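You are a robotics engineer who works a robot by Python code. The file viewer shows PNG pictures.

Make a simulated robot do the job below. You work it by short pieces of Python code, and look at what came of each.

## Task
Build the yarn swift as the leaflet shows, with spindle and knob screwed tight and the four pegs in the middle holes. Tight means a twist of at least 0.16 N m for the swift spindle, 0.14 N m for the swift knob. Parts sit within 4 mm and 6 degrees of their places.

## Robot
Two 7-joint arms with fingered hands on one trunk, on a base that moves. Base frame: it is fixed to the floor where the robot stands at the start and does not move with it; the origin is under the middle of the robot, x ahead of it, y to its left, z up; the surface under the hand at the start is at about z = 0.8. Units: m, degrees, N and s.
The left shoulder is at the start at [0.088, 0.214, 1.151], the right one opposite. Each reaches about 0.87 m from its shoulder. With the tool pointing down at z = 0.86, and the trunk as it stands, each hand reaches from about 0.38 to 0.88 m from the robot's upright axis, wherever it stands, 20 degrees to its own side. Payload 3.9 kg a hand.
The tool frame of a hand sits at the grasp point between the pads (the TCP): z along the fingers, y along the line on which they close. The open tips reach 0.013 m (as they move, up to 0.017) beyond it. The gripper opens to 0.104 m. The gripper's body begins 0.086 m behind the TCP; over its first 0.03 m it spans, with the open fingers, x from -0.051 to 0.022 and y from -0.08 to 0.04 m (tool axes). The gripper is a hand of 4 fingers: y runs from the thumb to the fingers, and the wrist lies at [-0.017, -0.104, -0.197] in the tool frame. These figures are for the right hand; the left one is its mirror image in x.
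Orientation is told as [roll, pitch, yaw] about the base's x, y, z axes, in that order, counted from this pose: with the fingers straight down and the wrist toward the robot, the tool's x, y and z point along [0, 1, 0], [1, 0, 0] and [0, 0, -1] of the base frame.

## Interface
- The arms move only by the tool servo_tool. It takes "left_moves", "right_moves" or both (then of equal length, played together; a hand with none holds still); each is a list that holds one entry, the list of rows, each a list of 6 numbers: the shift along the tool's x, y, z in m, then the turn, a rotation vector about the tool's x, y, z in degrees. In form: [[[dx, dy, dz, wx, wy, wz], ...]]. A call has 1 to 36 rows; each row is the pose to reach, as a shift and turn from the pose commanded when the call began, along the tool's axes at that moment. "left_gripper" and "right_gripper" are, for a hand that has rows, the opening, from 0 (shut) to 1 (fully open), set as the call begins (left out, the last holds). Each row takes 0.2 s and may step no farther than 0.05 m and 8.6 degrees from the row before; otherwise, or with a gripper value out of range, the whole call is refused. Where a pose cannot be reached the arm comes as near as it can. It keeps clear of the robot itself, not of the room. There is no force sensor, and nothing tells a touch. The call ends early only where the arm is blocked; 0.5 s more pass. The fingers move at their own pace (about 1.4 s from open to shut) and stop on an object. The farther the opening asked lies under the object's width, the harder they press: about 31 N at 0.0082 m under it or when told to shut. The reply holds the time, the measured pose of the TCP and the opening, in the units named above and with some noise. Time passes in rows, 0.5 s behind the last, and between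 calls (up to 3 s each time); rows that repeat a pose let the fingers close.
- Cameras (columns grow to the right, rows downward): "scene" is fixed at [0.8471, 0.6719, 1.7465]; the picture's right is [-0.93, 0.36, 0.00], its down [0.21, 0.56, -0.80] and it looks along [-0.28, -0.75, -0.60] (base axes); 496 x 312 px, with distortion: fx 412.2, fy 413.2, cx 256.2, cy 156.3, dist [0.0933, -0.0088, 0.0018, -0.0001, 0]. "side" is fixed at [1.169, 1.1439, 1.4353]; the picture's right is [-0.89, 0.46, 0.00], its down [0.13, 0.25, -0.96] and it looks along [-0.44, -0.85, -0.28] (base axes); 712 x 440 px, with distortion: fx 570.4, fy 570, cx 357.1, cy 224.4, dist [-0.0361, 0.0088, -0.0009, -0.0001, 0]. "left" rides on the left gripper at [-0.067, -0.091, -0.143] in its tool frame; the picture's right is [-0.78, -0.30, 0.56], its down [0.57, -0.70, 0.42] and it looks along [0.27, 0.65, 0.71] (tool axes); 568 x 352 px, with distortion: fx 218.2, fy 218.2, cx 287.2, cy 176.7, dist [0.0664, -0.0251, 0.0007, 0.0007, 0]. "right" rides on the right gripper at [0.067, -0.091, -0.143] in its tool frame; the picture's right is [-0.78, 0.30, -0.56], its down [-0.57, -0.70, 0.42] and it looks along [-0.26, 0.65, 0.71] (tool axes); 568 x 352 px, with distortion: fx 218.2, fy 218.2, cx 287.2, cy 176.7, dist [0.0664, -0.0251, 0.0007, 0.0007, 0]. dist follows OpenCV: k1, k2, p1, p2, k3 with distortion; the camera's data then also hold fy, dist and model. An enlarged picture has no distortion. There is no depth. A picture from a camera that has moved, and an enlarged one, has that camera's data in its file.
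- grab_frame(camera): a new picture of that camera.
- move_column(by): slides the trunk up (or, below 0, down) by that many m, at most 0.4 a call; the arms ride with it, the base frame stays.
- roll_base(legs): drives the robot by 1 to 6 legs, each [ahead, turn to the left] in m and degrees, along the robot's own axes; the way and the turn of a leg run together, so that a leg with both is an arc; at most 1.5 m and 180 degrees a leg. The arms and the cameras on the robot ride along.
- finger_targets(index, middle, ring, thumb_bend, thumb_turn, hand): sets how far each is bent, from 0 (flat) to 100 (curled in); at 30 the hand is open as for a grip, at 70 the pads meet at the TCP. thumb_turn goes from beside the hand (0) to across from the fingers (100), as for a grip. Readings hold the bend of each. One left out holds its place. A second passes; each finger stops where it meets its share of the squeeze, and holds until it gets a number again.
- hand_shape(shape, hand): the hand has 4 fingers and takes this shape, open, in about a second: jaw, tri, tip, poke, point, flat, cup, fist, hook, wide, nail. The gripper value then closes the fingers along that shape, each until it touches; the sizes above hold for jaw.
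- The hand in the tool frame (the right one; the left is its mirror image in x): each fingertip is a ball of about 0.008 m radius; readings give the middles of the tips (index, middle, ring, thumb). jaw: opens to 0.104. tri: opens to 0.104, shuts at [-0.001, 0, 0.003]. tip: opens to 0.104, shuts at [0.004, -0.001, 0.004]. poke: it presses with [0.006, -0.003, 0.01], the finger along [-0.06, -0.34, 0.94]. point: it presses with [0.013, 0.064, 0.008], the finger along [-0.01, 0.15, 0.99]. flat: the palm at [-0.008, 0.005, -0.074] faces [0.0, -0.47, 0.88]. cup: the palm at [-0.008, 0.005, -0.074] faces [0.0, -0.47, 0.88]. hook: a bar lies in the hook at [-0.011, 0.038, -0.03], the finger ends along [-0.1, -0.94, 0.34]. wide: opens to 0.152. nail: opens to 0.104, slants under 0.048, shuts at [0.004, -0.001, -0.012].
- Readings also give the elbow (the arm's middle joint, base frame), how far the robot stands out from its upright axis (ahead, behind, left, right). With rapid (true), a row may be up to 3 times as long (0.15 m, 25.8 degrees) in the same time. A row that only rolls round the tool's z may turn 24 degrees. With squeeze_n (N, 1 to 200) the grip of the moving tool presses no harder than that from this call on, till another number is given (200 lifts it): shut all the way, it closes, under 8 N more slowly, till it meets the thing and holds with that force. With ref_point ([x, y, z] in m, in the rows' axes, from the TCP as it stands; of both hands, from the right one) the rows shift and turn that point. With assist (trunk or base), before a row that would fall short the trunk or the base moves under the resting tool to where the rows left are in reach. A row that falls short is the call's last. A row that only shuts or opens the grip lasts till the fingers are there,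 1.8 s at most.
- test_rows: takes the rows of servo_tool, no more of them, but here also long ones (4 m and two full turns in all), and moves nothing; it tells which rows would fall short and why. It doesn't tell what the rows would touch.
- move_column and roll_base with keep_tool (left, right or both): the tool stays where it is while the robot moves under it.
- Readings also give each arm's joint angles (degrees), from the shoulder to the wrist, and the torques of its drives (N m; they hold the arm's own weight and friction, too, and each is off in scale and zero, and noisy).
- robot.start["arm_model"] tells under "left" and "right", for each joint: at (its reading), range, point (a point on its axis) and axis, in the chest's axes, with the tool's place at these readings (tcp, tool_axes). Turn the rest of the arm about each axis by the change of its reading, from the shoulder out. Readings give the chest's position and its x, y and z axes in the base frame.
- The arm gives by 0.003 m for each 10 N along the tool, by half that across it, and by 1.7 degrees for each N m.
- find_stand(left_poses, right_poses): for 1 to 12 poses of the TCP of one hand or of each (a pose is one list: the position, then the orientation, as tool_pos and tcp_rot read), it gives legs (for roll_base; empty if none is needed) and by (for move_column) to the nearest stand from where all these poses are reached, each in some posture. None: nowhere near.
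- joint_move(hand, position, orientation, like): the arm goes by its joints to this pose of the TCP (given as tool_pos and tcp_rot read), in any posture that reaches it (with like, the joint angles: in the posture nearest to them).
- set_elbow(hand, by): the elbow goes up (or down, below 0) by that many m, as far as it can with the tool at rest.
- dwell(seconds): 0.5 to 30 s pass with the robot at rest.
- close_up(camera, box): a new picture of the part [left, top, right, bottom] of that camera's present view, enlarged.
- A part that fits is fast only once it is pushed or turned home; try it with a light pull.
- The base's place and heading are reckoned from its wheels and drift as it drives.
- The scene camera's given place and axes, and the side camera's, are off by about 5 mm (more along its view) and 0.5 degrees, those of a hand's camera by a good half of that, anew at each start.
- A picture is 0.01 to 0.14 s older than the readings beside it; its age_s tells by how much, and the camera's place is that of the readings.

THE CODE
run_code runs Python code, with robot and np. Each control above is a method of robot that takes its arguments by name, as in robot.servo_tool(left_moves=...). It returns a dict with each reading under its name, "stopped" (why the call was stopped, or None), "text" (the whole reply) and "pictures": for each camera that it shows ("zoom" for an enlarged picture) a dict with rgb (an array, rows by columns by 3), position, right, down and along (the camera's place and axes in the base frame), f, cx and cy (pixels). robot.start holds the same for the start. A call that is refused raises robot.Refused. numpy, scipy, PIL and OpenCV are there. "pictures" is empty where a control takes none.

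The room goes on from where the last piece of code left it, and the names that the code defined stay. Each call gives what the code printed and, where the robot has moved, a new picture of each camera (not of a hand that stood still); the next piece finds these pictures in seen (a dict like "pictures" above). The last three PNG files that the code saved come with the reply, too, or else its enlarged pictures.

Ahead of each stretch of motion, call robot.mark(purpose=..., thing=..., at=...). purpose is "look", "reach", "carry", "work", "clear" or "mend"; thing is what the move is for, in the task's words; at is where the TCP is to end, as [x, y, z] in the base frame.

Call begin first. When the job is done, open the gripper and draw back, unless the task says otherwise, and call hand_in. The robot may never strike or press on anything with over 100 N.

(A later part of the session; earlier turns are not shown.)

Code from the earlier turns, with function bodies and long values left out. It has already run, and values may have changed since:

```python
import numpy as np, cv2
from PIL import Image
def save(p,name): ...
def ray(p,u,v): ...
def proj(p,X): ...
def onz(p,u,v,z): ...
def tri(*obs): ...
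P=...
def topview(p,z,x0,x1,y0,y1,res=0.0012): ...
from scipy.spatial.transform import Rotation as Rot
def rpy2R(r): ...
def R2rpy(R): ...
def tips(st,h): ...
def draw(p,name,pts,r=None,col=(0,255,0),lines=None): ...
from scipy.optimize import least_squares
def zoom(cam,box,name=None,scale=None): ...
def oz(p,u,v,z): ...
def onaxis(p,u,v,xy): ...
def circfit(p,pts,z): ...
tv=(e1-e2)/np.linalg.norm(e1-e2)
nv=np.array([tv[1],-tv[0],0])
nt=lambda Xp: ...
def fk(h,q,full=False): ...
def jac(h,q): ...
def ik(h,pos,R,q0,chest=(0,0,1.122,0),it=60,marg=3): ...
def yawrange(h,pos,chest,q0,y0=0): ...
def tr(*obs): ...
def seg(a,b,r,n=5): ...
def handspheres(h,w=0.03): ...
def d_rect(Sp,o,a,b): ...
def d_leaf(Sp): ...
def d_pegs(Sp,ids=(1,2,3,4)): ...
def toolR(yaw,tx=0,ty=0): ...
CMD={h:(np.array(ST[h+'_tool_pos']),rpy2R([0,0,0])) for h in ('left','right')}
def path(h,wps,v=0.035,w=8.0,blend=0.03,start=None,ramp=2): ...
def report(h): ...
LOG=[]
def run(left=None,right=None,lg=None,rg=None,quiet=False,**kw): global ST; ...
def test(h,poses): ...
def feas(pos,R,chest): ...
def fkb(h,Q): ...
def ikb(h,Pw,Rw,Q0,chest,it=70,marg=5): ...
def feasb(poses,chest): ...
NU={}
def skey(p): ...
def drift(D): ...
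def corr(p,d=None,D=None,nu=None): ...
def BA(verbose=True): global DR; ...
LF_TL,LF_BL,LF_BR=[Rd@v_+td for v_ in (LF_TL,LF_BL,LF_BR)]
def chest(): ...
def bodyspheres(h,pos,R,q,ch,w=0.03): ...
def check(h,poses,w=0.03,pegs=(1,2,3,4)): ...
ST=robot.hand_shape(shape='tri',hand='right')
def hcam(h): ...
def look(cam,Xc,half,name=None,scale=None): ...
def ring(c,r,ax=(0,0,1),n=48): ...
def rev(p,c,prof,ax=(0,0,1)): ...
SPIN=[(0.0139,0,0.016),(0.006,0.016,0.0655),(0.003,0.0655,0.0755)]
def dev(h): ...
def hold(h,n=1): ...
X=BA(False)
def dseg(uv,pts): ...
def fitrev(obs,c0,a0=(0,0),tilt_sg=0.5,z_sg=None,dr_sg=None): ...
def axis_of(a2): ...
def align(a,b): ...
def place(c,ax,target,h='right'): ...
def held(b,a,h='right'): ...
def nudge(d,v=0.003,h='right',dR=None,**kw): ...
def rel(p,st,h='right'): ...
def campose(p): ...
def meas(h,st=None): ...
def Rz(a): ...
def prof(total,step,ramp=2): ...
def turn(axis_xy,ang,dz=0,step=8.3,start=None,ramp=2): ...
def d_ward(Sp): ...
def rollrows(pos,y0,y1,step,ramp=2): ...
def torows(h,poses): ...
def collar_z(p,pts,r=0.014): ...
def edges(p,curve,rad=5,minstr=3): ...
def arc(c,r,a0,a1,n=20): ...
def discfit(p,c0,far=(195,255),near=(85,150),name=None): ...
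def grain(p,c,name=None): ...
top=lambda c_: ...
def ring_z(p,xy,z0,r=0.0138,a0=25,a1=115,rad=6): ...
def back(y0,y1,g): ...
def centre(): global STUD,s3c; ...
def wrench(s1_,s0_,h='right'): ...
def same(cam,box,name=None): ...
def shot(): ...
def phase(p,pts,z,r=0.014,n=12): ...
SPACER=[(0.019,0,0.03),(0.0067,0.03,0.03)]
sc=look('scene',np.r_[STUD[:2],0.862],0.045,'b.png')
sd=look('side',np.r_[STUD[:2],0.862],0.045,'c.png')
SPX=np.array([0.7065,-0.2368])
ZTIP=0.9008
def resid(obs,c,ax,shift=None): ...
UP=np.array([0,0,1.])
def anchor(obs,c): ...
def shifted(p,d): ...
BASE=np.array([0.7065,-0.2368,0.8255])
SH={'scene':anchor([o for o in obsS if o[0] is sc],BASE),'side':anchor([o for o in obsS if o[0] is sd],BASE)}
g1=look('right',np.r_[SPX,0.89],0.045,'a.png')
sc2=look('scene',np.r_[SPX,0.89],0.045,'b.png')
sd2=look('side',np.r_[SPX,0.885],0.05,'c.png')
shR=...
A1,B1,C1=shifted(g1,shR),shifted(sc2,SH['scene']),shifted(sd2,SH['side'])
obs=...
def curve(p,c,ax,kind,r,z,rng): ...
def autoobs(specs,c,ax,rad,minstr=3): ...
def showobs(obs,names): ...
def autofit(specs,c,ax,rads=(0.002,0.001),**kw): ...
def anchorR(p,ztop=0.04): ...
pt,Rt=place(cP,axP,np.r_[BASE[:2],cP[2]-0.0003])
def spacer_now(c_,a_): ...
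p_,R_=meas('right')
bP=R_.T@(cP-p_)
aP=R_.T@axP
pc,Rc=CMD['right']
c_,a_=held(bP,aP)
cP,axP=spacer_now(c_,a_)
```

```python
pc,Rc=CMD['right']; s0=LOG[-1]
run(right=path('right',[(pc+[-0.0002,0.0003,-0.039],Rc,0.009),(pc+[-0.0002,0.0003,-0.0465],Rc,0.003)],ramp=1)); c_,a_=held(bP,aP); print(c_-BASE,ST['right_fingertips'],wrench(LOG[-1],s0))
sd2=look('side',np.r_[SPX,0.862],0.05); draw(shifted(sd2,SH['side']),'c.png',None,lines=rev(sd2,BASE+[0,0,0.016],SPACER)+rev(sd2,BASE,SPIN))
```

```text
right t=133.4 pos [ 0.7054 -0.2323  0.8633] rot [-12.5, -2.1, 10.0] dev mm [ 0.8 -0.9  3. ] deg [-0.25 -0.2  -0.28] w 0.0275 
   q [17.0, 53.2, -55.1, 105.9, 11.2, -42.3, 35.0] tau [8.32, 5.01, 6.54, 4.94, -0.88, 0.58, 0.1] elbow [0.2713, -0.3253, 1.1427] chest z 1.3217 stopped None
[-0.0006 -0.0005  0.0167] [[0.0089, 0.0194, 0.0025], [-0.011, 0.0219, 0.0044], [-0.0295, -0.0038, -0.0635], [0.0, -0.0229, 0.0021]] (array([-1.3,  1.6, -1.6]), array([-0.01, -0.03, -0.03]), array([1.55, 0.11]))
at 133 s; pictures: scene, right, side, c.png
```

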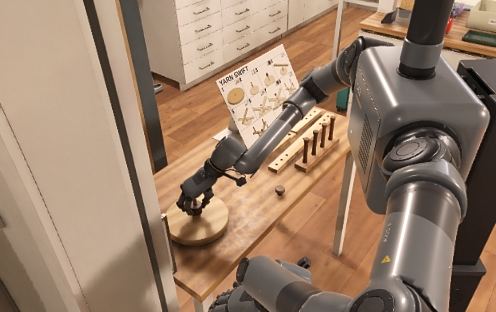

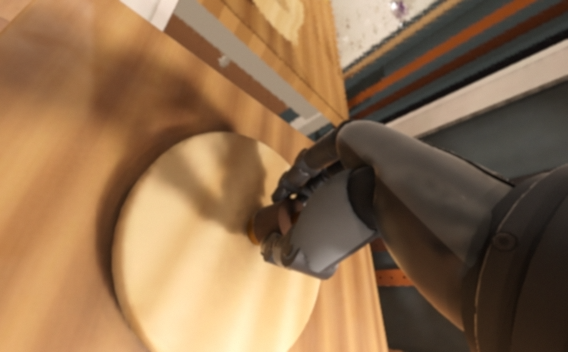

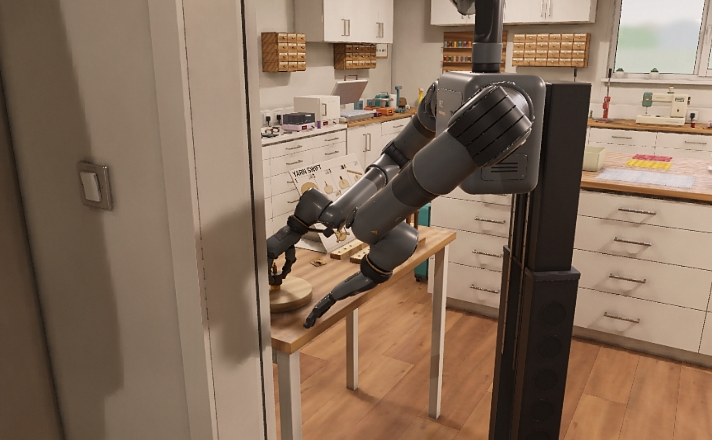

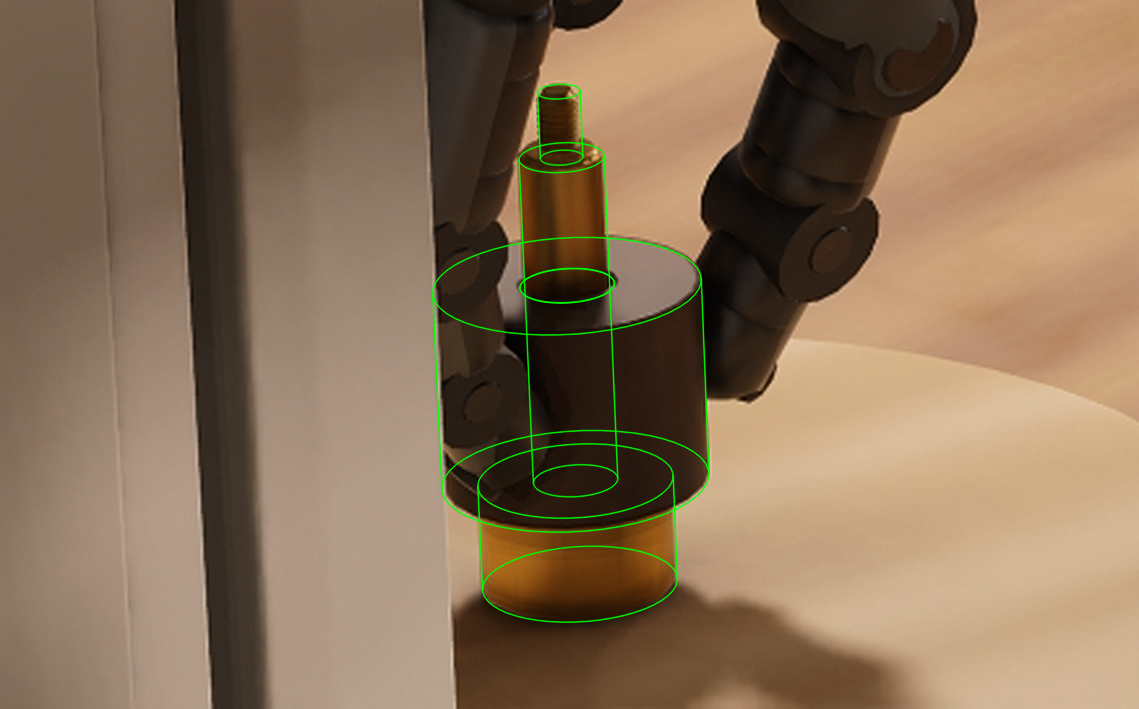

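```python
def armframe(ks,ss):
    A_=np.c_[np.ones(len(ss)),ss]; sol=np.linalg.lstsq(A_,np.array([X[k][:2] for k in ks]),rcond=None)[0]
    return sol[0],np.degrees(np.arctan2(sol[1][1],sol[1][0])),np.linalg.norm(sol[1])
LC,LA,sL=armframe(['L1','L2','L3','L4','L6'],[.2,.165,.13,-.13,-.2]); UC,UA,sU=armframe(['U1','U2','U3','Uc','U4','U6'],[.2,.165,.13,0,-.13,-.2]); print(LC,LA,sL,UC,UA,sU)
RA=toolR(LA-90); pA=np.r_[LC,0.8145]-0.036*RA[:,0]
c0,Rc=CMD['right']
robot.mark(purpose='clear',thing='swift spacer',at=(c0+[0,0,0.07]).tolist())
run(right=hold('right'),rg=0.56,quiet=True)
ps=path('right',[(c0+[0,0.004,0.075],toolR(5,0,-6),0.025),(np.array([0.48,-0.37,0.985]),toolR(-30),0.045),(pA+[0.03,0.025,0.15],RA,0.045),(pA+[0,0,0.085],RA,0.03)])
check('right',ps,0.06); check('right',ps+path('right',[(pA,RA)],start=ps[-1]),0.052); test('right',ps+[(pA,RA)])
```

```text
[ 0.2421 -0.5608] 32.413636482507926 1.005164846368387 [ 0.2051 -0.5008] 33.863567797041505 1.0055267088496413
rows 21 min clearance leaflet/pegs/wardrobe [0.039 0.092 0.18 ] at rows [20 13  2] ik err 0.0002 q end [-43.  33.  38. 101.  51. -47.  -0.]
rows 26 min clearance leaflet/pegs/wardrobe [0.    0.038 0.182] at rows [25 25  2] ik err 0.0002 q end [-34.  29.  34.  87.  49. -41.  -9.]
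every row is in reach
right fingertips at the last pose, as now bent (base frame): [[0.24, -0.605, 0.81], [0.222, -0.616, 0.81], [0.182, -0.589, 0.868], [0.191, -0.547, 0.812]]
at 135 s; pictures: scene, right, side
```

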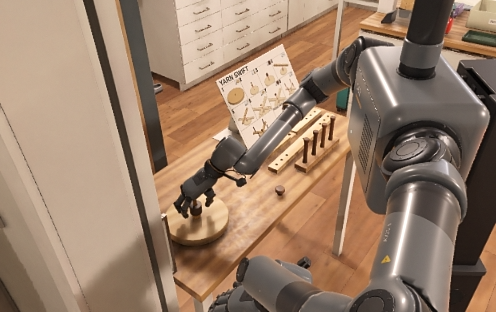

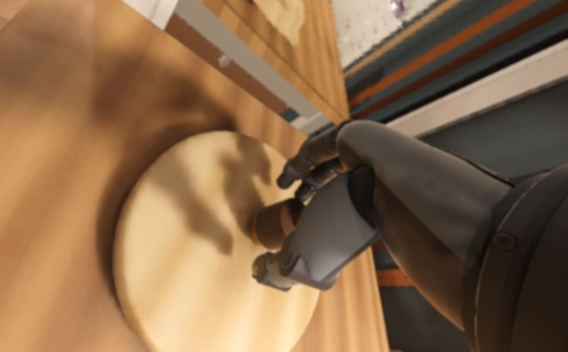

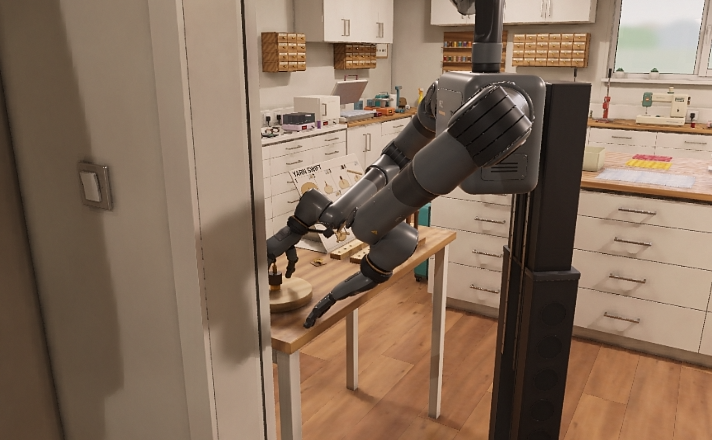

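```python
robot.mark(purpose='reach',thing='lower swift arm',at=pA.tolist())
run(right=ps)
ST=robot.hand_shape(shape='jaw',hand='right'); print(ST['right_fingertips'])
def armlines(c,Rm,notch_up=True):
    c=np.array(c); L=[]; T_=lambda a_:np.array(a_,float)@Rm.T+c
    for y in(-0.02,0.02):
        z0,z1=(0,0.018) if notch_up else (0.018,0)
        L.append(T_([[-.226,y,z0],[.226,y,z0],[.226,y,z1],[.0205,y,z1],[.0205,y,.009],[-.0205,y,.009],[-.0205,y,z1],[-.226,y,z1],[-.226,y,z0]]))
    for x in(-.226,.226): L.append(T_([[x,-.02,.018],[x,.02,.018]]))
    if notch_up:
        for x in(-.0205,.0205): L+=[T_([[x,-.02,.018],[x,.02,.018]]),T_([[x,-.02,.009],[x,.02,.009]])]
    for x in(-.201,-.166,-.131,.131,.166,.201): L.append(T_(ring([x,0,.018],0.0055)))
    L.append(T_(ring([0,0,.009 if notch_up else .018],0.0065)))
    return L
g1=look('right',np.r_[LC,0.81],0.09)
draw(corr(g1),'a.png',None,lines=armlines(np.r_[LC,0.8],Rz(LA))+armlines(np.r_[UC,0.8],Rz(UA),False)+[np.array([LF_BL,LF_BR])]); draw(g1,'b.png',None)
```

```text
right t=139.6 pos [ 0.2106 -0.5794  0.8984] rot [0.1, -0.1, -57.5] dev mm [-1.1  0.7 -1.1] deg [ 0.05 -0.18  0.02] w 0.0566 
   q [-45.7, 36.1, 35.9, 100.8, 52.9, -44.0, 2.6] tau [-2.87, 9.99, 8.54, 4.63, -0.94, 0.87, -0.02] elbow [0.023, -0.1767, 1.1655] chest z 1.3219 stopped None
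[[0.0115, 0.0585, 0.0041], [-0.0109, 0.0589, 0.0049], [-0.0338, 0.0537, 0.0022], [0.0005, -0.0606, 0.0009]]
at 142 s; pictures: scene, right, side, a.png, b.png
```

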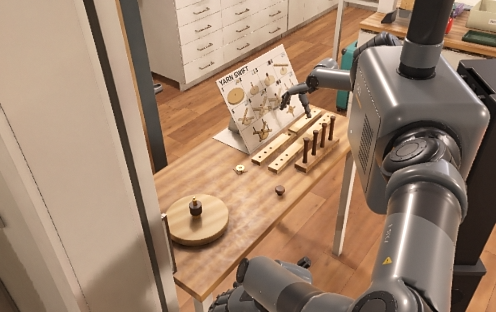

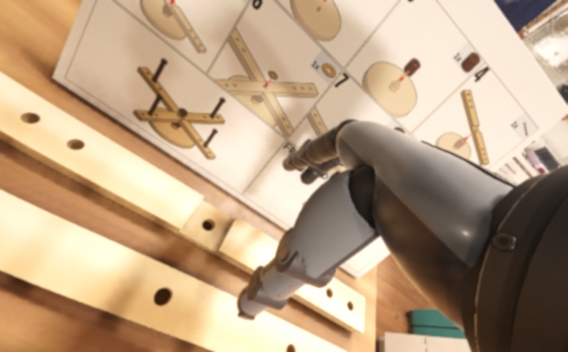

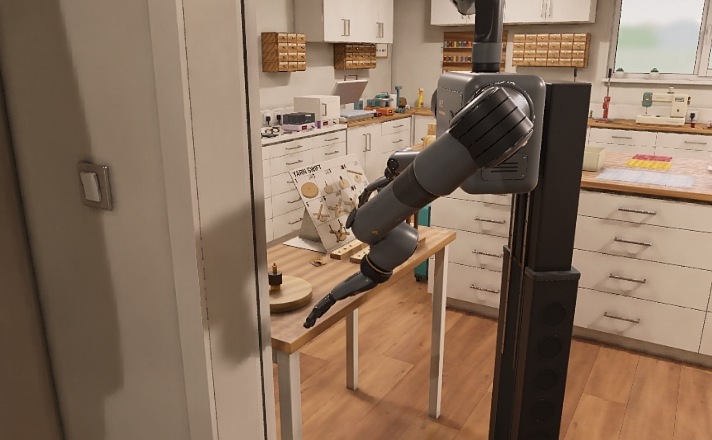

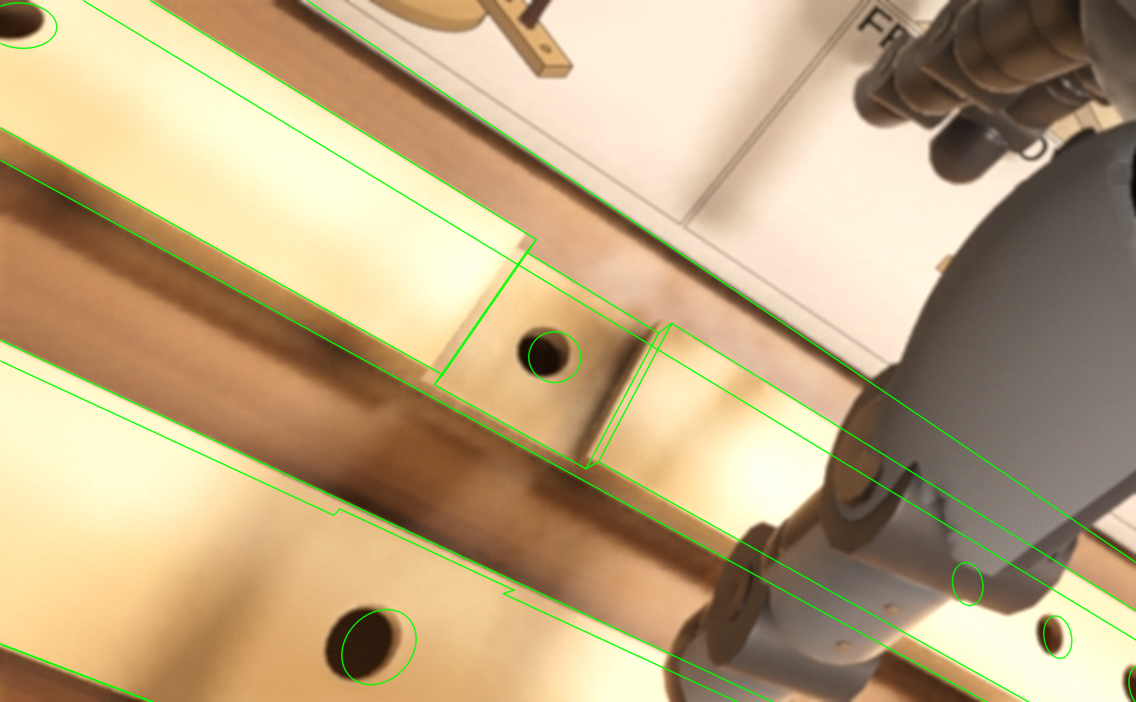

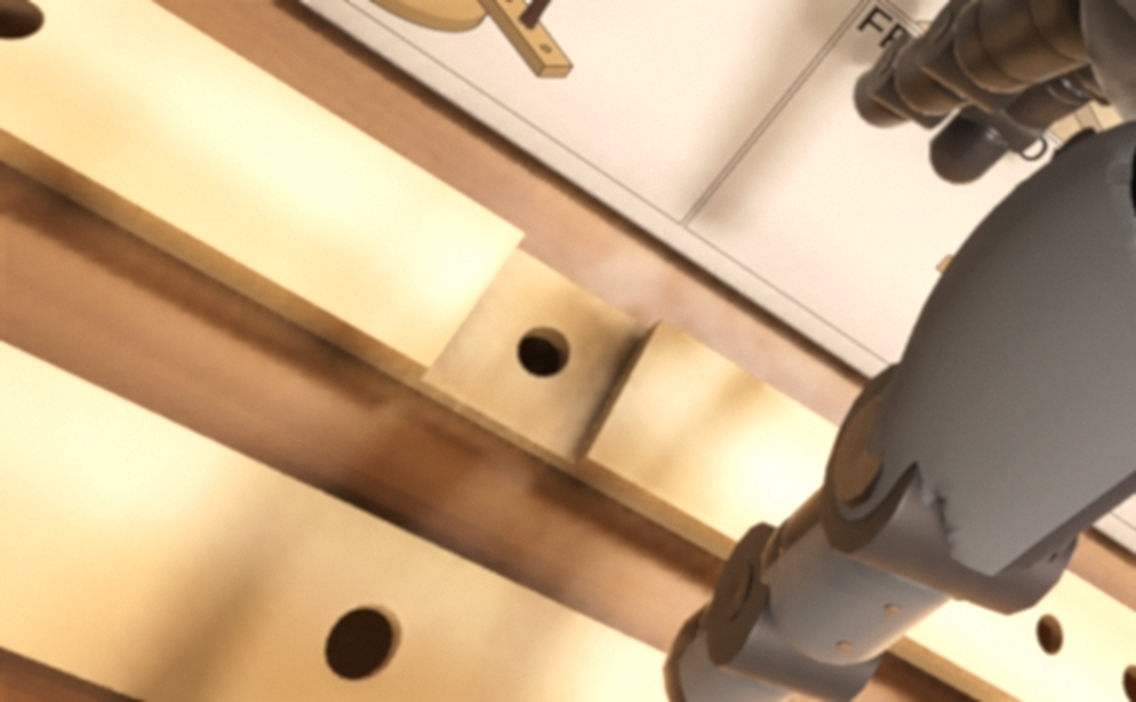

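```python
gL=g1
Lc_=oz(gL,544,351,0.809); Uc_=oz(gL,363,642,0.818); L5_=oz(gL,1049,634,0.818)
gL2=zoom('right',[0,70,150,170],'a.png'); gL3=zoom('right',[270,250,390,345],'b.png')
ex=Rz(LA)[:,0]; ey=-Rz(LA)[:,1]
loc=lambda Q:np.round([(Q-Lc_)@ex*1000,(Q-Lc_)@ey*1000],1)
print(Lc_,Uc_,loc(L5_))
print('far edge',[loc(oz(gL,u,v,.818)) for u,v in [(200,33),(524,236),(660,322),(830,424)]])
print('near edge',[loc(oz(gL,u,v,.818)) for u,v in [(100,184),(428,369),(587,456),(720,533)]])
print('leaflet foot top',[loc(oz(gL,u,v,.8035)) for u,v in [(400,68),(640,231),(860,378)]])
print('upper arm far edge',[loc(oz(gL,u,v,.818)) for u,v in [(100,385),(400,525),(660,652)]])
```

```text
[ 0.2445 -0.5591  0.809 ] [ 0.2074 -0.4987  0.818 ] [-165.8   -0.5]
far edge [array([105. ,  19.8]), array([20.4, 19.2]), array([-20.7,  18.7]), array([-77.1,  19.5])]
near edge [array([ 94.7, -20. ]), array([ 20.7, -20.3]), array([-20.5, -20. ]), array([-59. , -20.6])]
leaflet foot top [array([71.9, 48.9]), array([-5.8, 46.7]), array([-88. ,  45.1])]
upper arm far edge [array([ 68.1, -51.9]), array([  7.2, -50.2]), array([-56.6, -49.5])]
at 145 s; pictures: a.png, b.png
```

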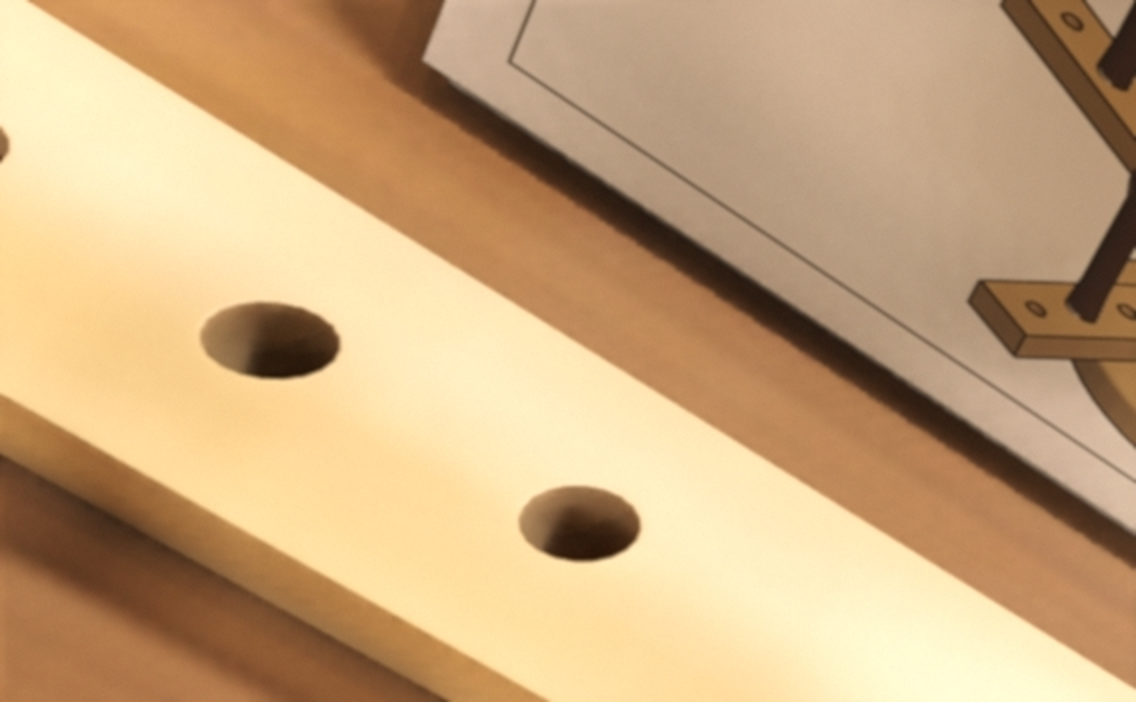

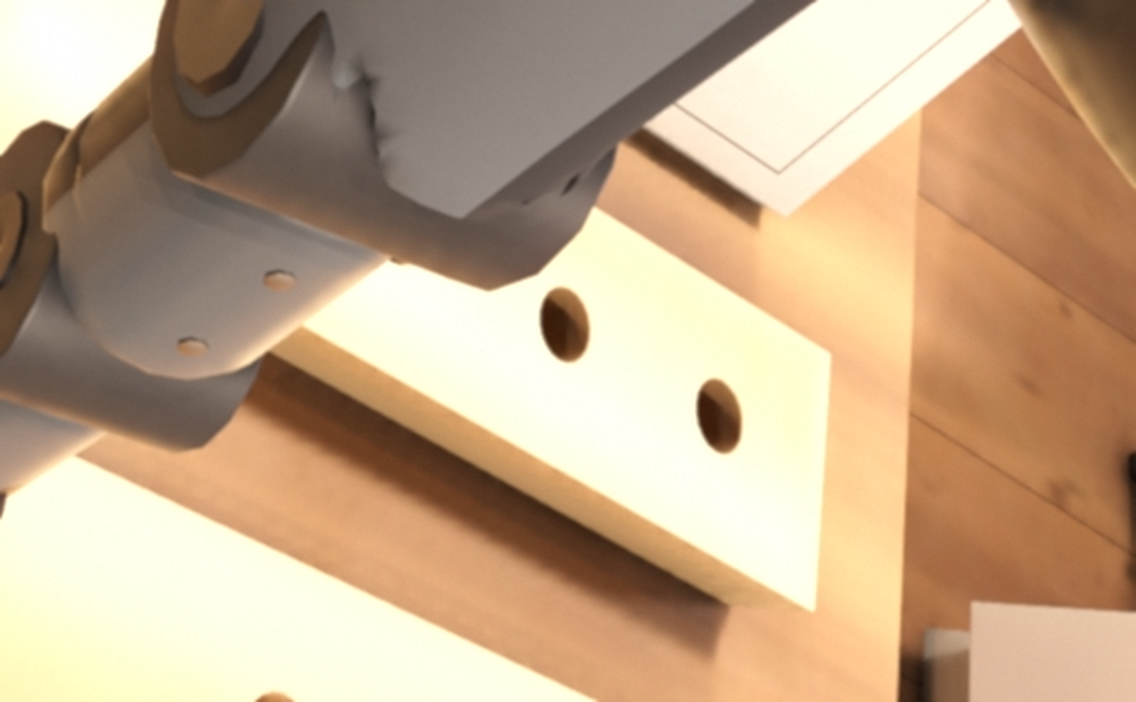

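```python
P['L2'].append((gL2,271,340,3)); P['L3'].append((gL2,580,523,3)); P['L6'].append((gL3,719,416,3)); P['Lc'].append((gL,544,351,2)); P['Uc'].append((gL,363,642,2))
P['tip2']=[(sc,511,130,1.5),(sd,555,60,1.5)]
X=BA(False)
for k in ('Lc','Uc','L2','L6','peg1','peg2','peg3','peg4','washer','knob','tip2','stud'): print(k,X[k])
print(NU[skey(gL)]*1000)
LC,LA,sL=armframe(['L1','L2','L3','L4','L6'],[.2,.165,.13,-.13,-.2]); UC,UA,sU=armframe(['U1','U2','U3','Uc','U4','U6'],[.2,.165,.13,0,-.13,-.2]); print(LC,LA,sL,UC,UA,sU)
print(oz(gL,544,351,0.809))
```

```text
rms 0.58 drift [ 1.5993 -3.47  ] 0.281
scene [ -0.6318   5.097  -11.2602] [-0.3085 -0.1047  0.5402]
side [ 1.3765 -3.7051  2.889 ] [-0.0866 -0.1647 -0.0329]
left [-2.8624 -0.6644 -3.7398] [-0.0711  0.0417  0.086 ]
right [2.0991 1.8694 0.6852] [0.1445 0.02   0.2524]
Lc [ 0.2435 -0.5592  0.8097]
Uc [ 0.2069 -0.4995  0.8181]
L2 [ 0.383  -0.4716  0.8183]
L6 [ 0.0742 -0.6665  0.8182]
peg1 [ 0.2726 -0.3605  0.9247]
peg2 [ 0.221  -0.391   0.9247]
peg3 [ 0.1698 -0.4217  0.9246]
peg4 [ 0.1186 -0.4517  0.9247]
washer [ 0.4995 -0.4255  0.8137]
knob [ 0.4156 -0.2578  0.8269]
tip2 [ 0.7068 -0.2367  0.9022]
stud [ 0.7401 -0.2016  0.8369]
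[ 0.2024  0.1637 -0.0701 -0.3098  0.3639 -0.2388]
[ 0.2435 -0.5597] 32.286462655150416 0.9998984607351692 [ 0.2065 -0.4997] 33.752424813607206 1.0008441795423844
[ 0.2438 -0.5596  0.809 ]
at 145 s; pictures: none, as the robot has not moved
```

```python
def armlines(c,Rm,notch_up=True):
    c=np.array(c); L=[]; T_=lambda a_:np.array(a_,float)@Rm.T+c
    for y in(-0.02,0.02):
        z0,z1=(0,0.018) if notch_up else (0.018,0)
        L.append(T_([[-.225,y,z0],[.225,y,z0],[.225,y,z1],[.0205,y,z1],[.0205,y,.009],[-.0205,y,.009],[-.0205,y,z1],[-.225,y,z1],[-.225,y,z0]]))
    for x in(-.225,.225): L.append(T_([[x,-.02,.018],[x,.02,.018]]))
    if notch_up:
        for x in(-.0205,.0205): L+=[T_([[x,-.02,.018],[x,.02,.018]]),T_([[x,-.02,.009],[x,.02,.009]])]
    for x in(-.2,-.165,-.13,.13,.165,.2): L.append(T_(ring([x,0,.018],0.0055)))
    L.append(T_(ring([0,0,.009 if notch_up else .018],0.0065)))
    return L
RA=toolR(LA-90); pA=np.r_[LC,0.8147]-0.036*RA[:,0]-0.0005*RA[:,1]
robot.mark(purpose='reach',thing='lower swift arm',at=pA.tolist())
run(right=path('right',[(pA+[0,0,0.02],RA,0.014)]),rg=0.46)
tp=tips(ST,'right'); print('tips in arm frame mm',np.round((tp-np.r_[LC,0.8])@np.c_[RA[:,0],RA[:,1],UP]*1000,1))
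g1=look('right',pA,0.07); draw(corr(g1),'a.png',tp,0.0075,lines=armlines(np.r_[LC,0.8],Rz(LA)))
```

```text
right t=147.8 pos [ 0.2121 -0.5789  0.8341] rot [0.1, -0.1, -57.5] dev mm [-0.7 -0.4 -0.6] deg [ 0.01 -0.15  0.1 ] w 0.0486 
   q [-39.8, 34.4, 30.2, 91.1, 51.0, -37.6, -1.3] tau [-2.1, 10.75, 7.59, 5.35, -0.87, 0.65, 0.08] elbow [0.0424, -0.1816, 1.1402] chest z 1.3219 stopped None
tips in arm frame mm [[-26.8  31.2  30.8]
 [-47.7  31.1  30.5]
 [-68.4  31.7  35.3]
 [-36.7 -32.8  31.8]]
at 148 s; pictures: scene, right, side, a.png
```

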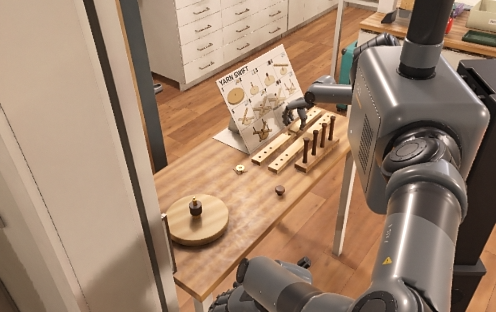

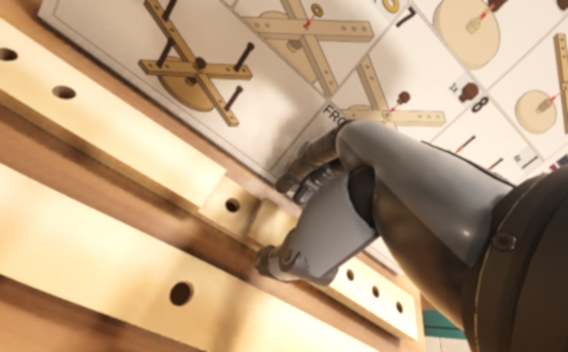

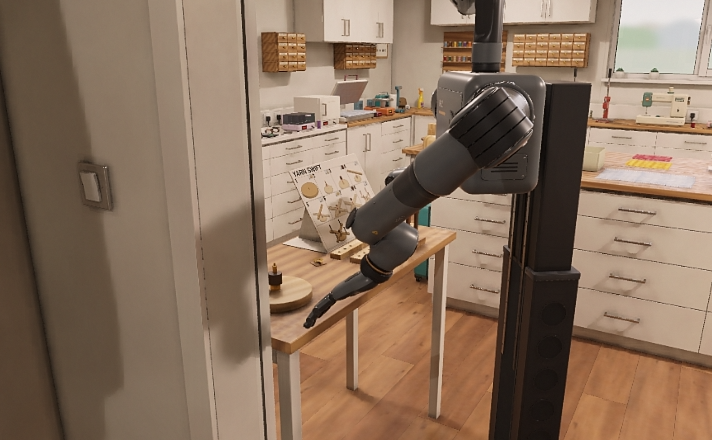

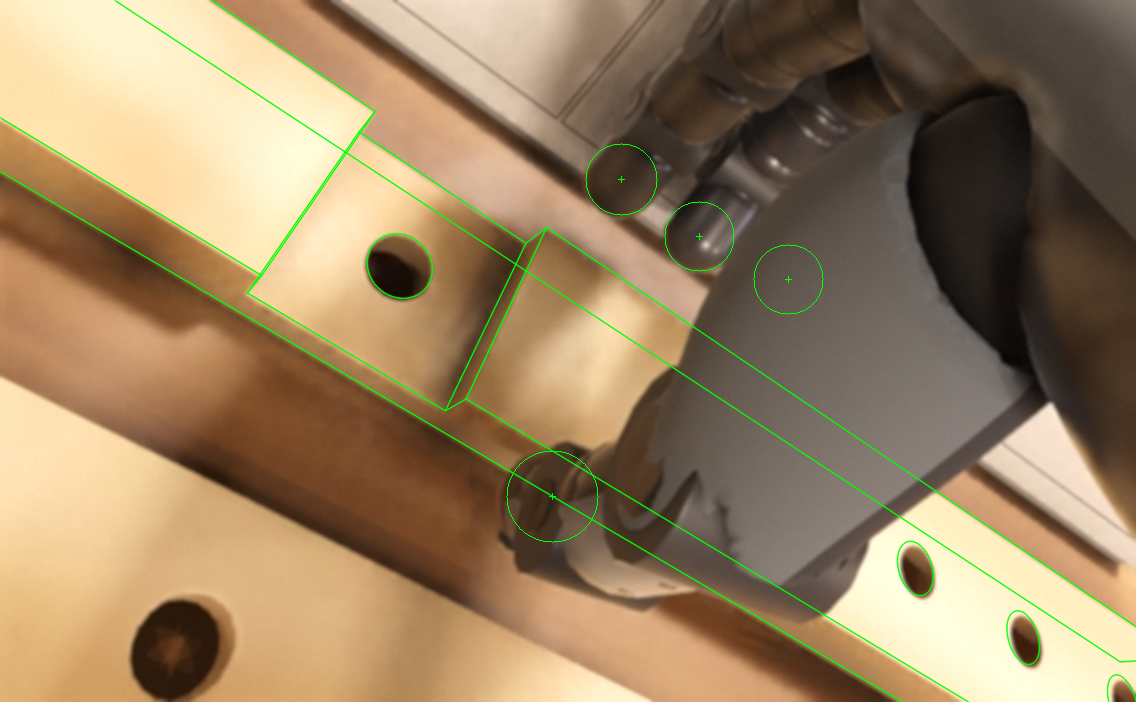

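```python
run(right=path('right',[(pA-[0,0,0.0003],RA,0.008)],ramp=1),quiet=True)
run(right=hold('right'),rg=0.2,squeeze_n=40)
tp=tips(ST,'right'); print('tips in arm frame mm',np.round((tp-np.r_[LC,0.8])@np.c_[RA[:,0],RA[:,1],UP]*1000,1))
g1=zoom('right',[60,90,440,352]); draw(corr(g1),'a.png',tp,0.0075,lines=armlines(np.r_[LC,0.8],Rz(LA)))
```

```text
right t=150.4 pos [ 0.2118 -0.5794  0.8139] rot [0.1, 0.0, -57.7] dev mm [-1.  -0.9 -0.5] deg [ 0.09 -0.1   0.03] w 0.028 
   q [-38.1, 34.0, 28.7, 87.8, 51.2, -35.5, -3.0] tau [-1.89, 11.14, 7.72, 4.77, -0.91, 0.94, 0.09] elbow [0.0527, -0.1842, 1.1341] chest z 1.3219 stopped None
tips in arm frame mm [[-27.5  24.    9.6]
 [-47.8  23.9  10.4]
 [-69.2  23.6  13.1]
 [-37.  -26.8  11.7]]
at 150 s; pictures: scene, right, side, a.png
```

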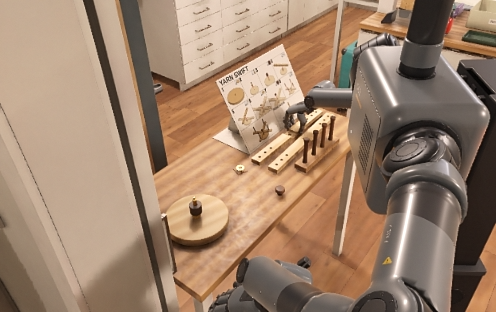

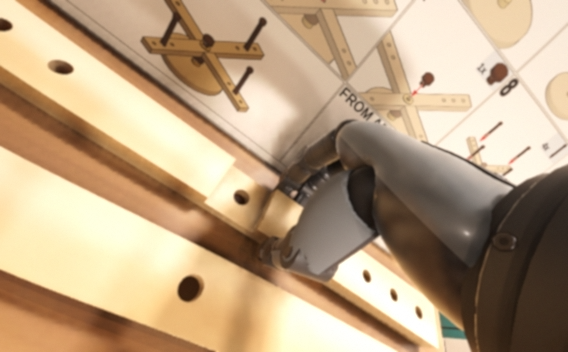

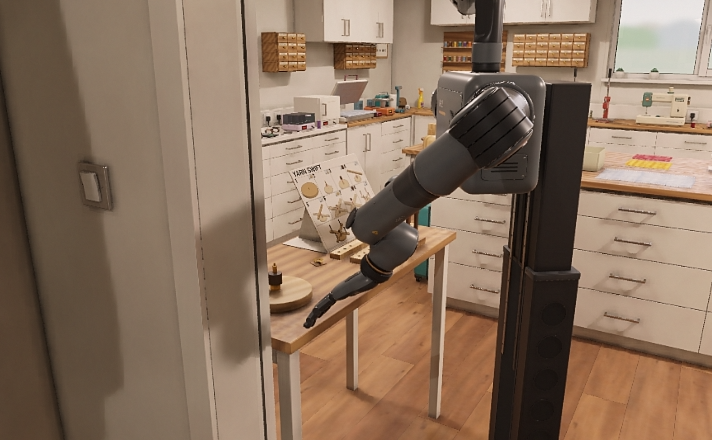

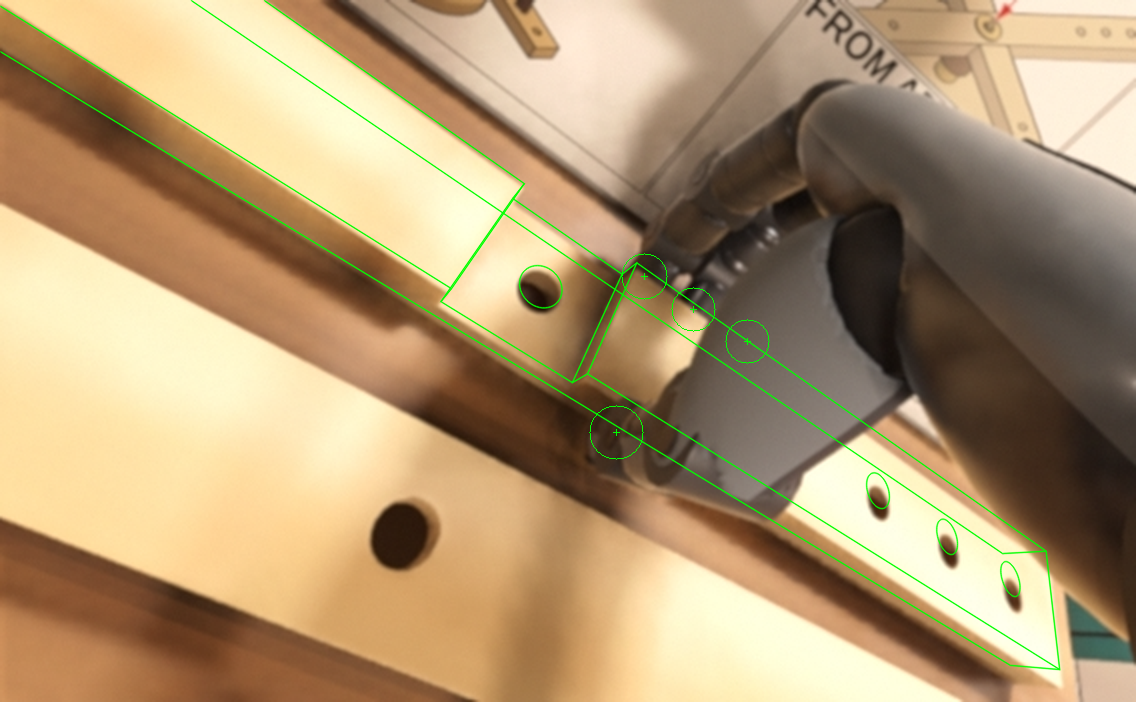

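```python
RT=toolR(-103); pT=np.r_[BASE[:2],0.92]-0.037*RT[:,0]
robot.mark(purpose='carry',thing='lower swift arm',at=(pT-[0,0,0.034]).tolist())
c0=CMD['right'][0]
run(right=path('right',[(c0+[0,0,0.015],RA,0.008),(c0+[0,0,0.07]+0.008*tv,RA,0.02)])); print(ST['right_fingertips'])
g1=zoom('right',[0,20,440,352],'a.png'); sc2=zoom('scene',[235,85,345,165],'b.png')
```

```text
right t=152.1 pos [ 0.2189 -0.5745  0.8836] rot [-0.1, 0.0, -57.6] dev mm [-0.8 -0.1 -0.8] deg [-0.04  0.06  0.09] w 0.028 
   q [-44.3, 34.7, 33.9, 100.4, 49.8, -42.9, 3.7] tau [-2.36, 11.07, 8.54, 5.22, -0.75, 0.95, 0.03] elbow [0.0275, -0.1708, 1.1588] chest z 1.3219 stopped None
[[0.0094, 0.024, 0.005], [-0.0109, 0.0239, 0.0042], [-0.0323, 0.0236, 0.0014], [-0.0001, -0.0268, 0.0029]]
at 152 s; pictures: scene, right, side, a.png, b.png
```

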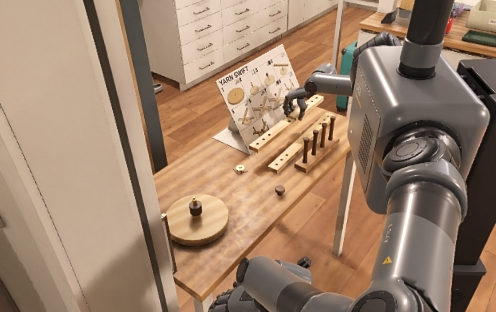

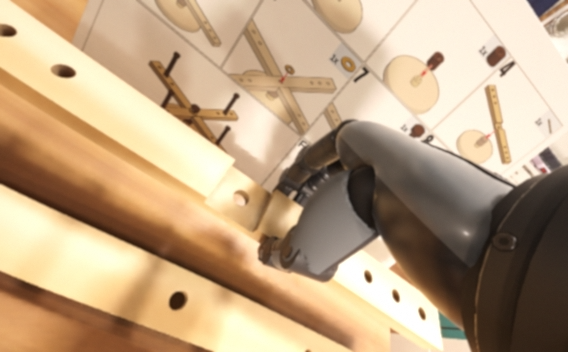

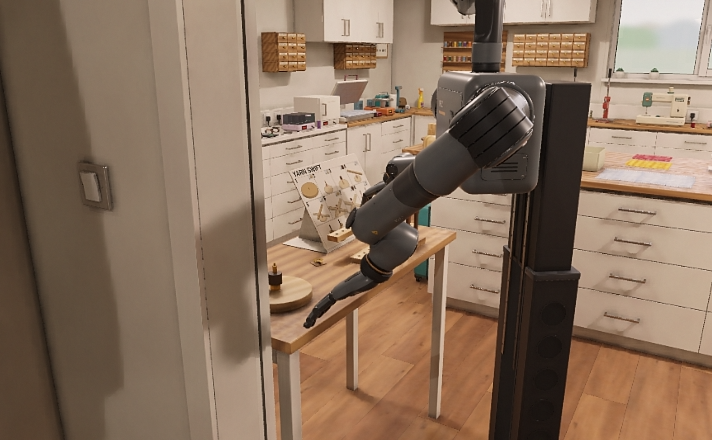

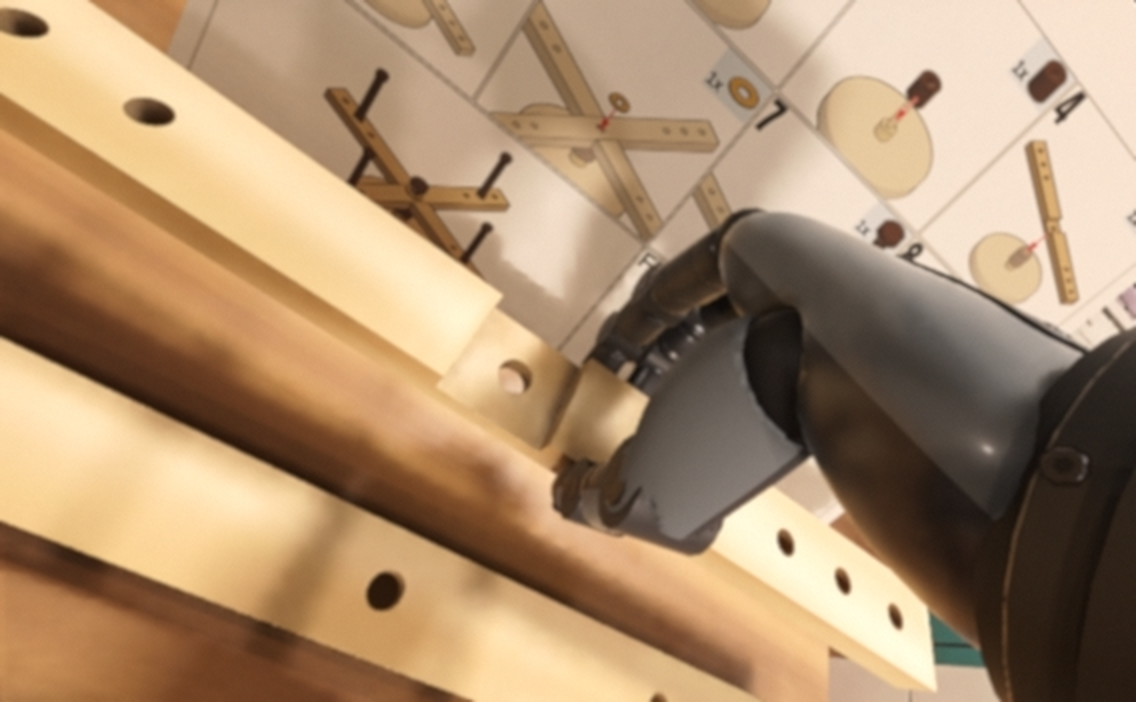

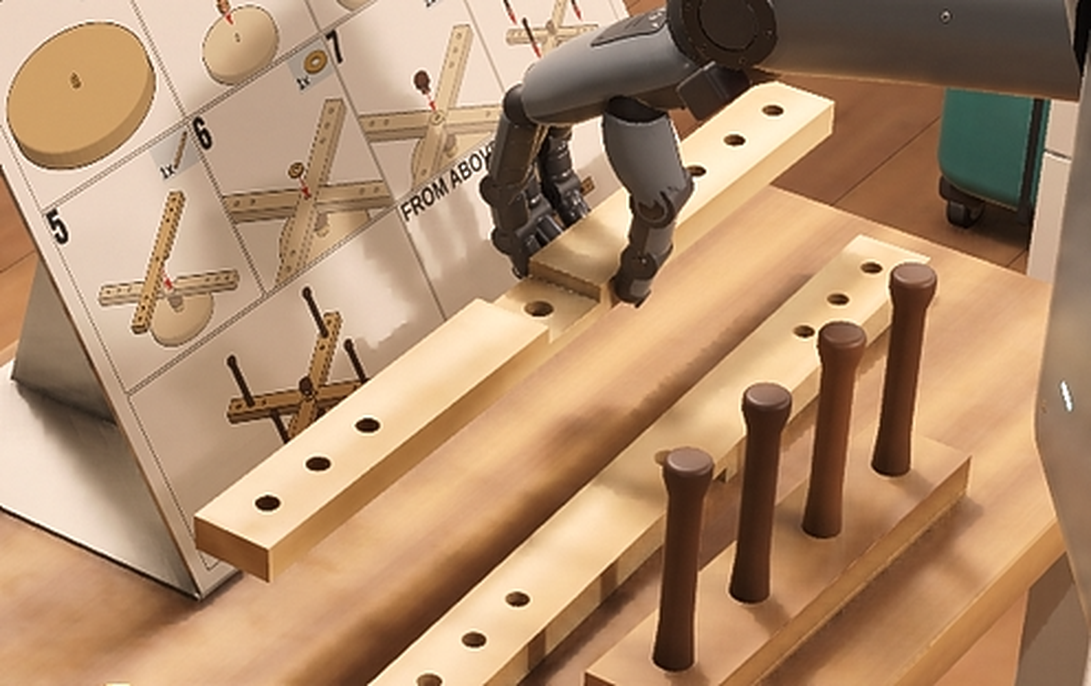

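```python
def fitpose(obs,c0,R0_,verbose=True):
    """obs: (pic, model point, (u,v)[,sigma])"""
    def res(x):
        Rm=Rot.from_rotvec(x[3:]).as_matrix()@R0_
        return np.concatenate([(proj(corr(o[0]),x[:3]+Rm@np.array(o[1],float))[0]-o[2])/(o[3] if len(o)>3 else 1.3) for o in obs])
    s=least_squares(res,np.r_[c0,0,0,0],x_scale=[.001]*3+[.01]*3,loss='soft_l1',f_scale=2)
    Rm=Rot.from_rotvec(s.x[3:]).as_matrix()@R0_; sd=np.sqrt(np.diag(np.linalg.pinv(s.jac.T@s.jac)))
    if verbose: print('pose',s.x[:3],'roll/pitch/yaw',Rot.from_matrix(Rm).as_euler('xyz',degrees=True).round(2),'rms %.2f'%np.sqrt((s.fun**2).mean()),'sd',(sd[:3]*1000).round(2),np.degrees(sd[3:]).round(2))
    return s.x[:3],Rm
H=lambda x:[x,0,0.018]
obs=[(g1,H(.165),(22,22),2.5),(g1,H(.13),(149,111),2),(g1,[0,0,.009],(515,377)),(g1,H(-.13),(786,542)),(g1,H(-.165),(843,581)),(g1,H(-.2),(896,617)),(g1,[.0205,-.02,.018],(503,296)),(g1,[.0205,.02,.009],(438,387),2),
(sc2,H(.2),(267,503)),(sc2,H(.165),(318,463)),(sc2,H(.13),(367,425)),(sc2,[0,0,.009],(539,309)),(sc2,H(-.165),(734,140)),(sc2,H(-.2),(773,110)),(sc2,[.225,-.02,.018],(194,517)),(sc2,[.225,.02,.018],(268,550)),(sc2,[.225,.02,0],(269,583),2)]
cA,RAm=fitpose(obs,np.r_[LC,0.87],Rz(LA))
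p_,R_=meas('right'); bA=R_.T@(cA-p_); QA=R_.T@RAm; print(bA,QA)
def toolfor(c,Rm,b,Q): R=Rm@Q.T; return np.array(c)-R@b,R
def armspheres(c,Rm): return np.array([np.r_[c+Rm@[x,y,0.009],0.0127] for x in np.linspace(-.216,.216,19) for y in(-.011,.011)])
def checkarm(poses,b,Q):
    out=np.array([[d_leaf(B),d_pegs(B),d_ward(B),B[:,2].min()-0.009] for B in (armspheres(p+R@b,R@Q) for p,R in poses)]); print('arm clearance leaflet/pegs/wardrobe',out[:,:3].min(0).round(3),out[:,:3].argmin(0))
sc=look('scene',np.r_[SPX,0.865],0.045,'a.png'); sd=look('side',np.r_[SPX,0.865],0.045,'c.png')
ps=path('right',[toolfor(np.r_[cA[:2]+0.08*tv[:2],0.925],Rz(31),bA,QA)+(0.03,),toolfor(np.r_[BASE[:2]-0.16*tv[:2]+0.02*nv[:2],0.93],Rz(20),bA,QA)+(0.04,),toolfor(np.r_[BASE[:2]-0.01*tv[:2],0.918],Rz(-13),bA,QA)+(0.035,),toolfor(np.r_[BASE[:2],0.907],Rz(-13),bA,QA)+(0.01,)],w=6,ramp=3)
check('right',ps,0.03); checkarm(ps,bA,QA); test('right',ps)
```

```text
pose [ 0.2489 -0.553   0.8689] roll/pitch/yaw [ 1.42  1.52 30.79] rms 0.65 sd [0.22 0.35 0.23] [0.97 0.6  0.06]
[ 0.0369 -0.0021  0.0146] [[ 0.9993  0.0282  0.0246]
 [ 0.0275 -0.9993  0.0255]
 [ 0.0253 -0.0249 -0.9994]]
rows 22 min clearance leaflet/pegs/wardrobe [0.046 0.095 0.129] at rows [ 0  0 21] ik err 0.0001 q end [   7.  -11.  -16.   91.  -47. -102.   91.]
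arm clearance leaflet/pegs/wardrobe [0.055 0.073 0.068] [ 0 11 21]
every row is in reach
right fingertips at the last pose, as now bent (base frame): [[0.674, -0.257, 0.917], [0.655, -0.253, 0.917], [0.634, -0.248, 0.919], [0.676, -0.206, 0.917]]
at 152 s; pictures: scene, side, a.png, c.png
```

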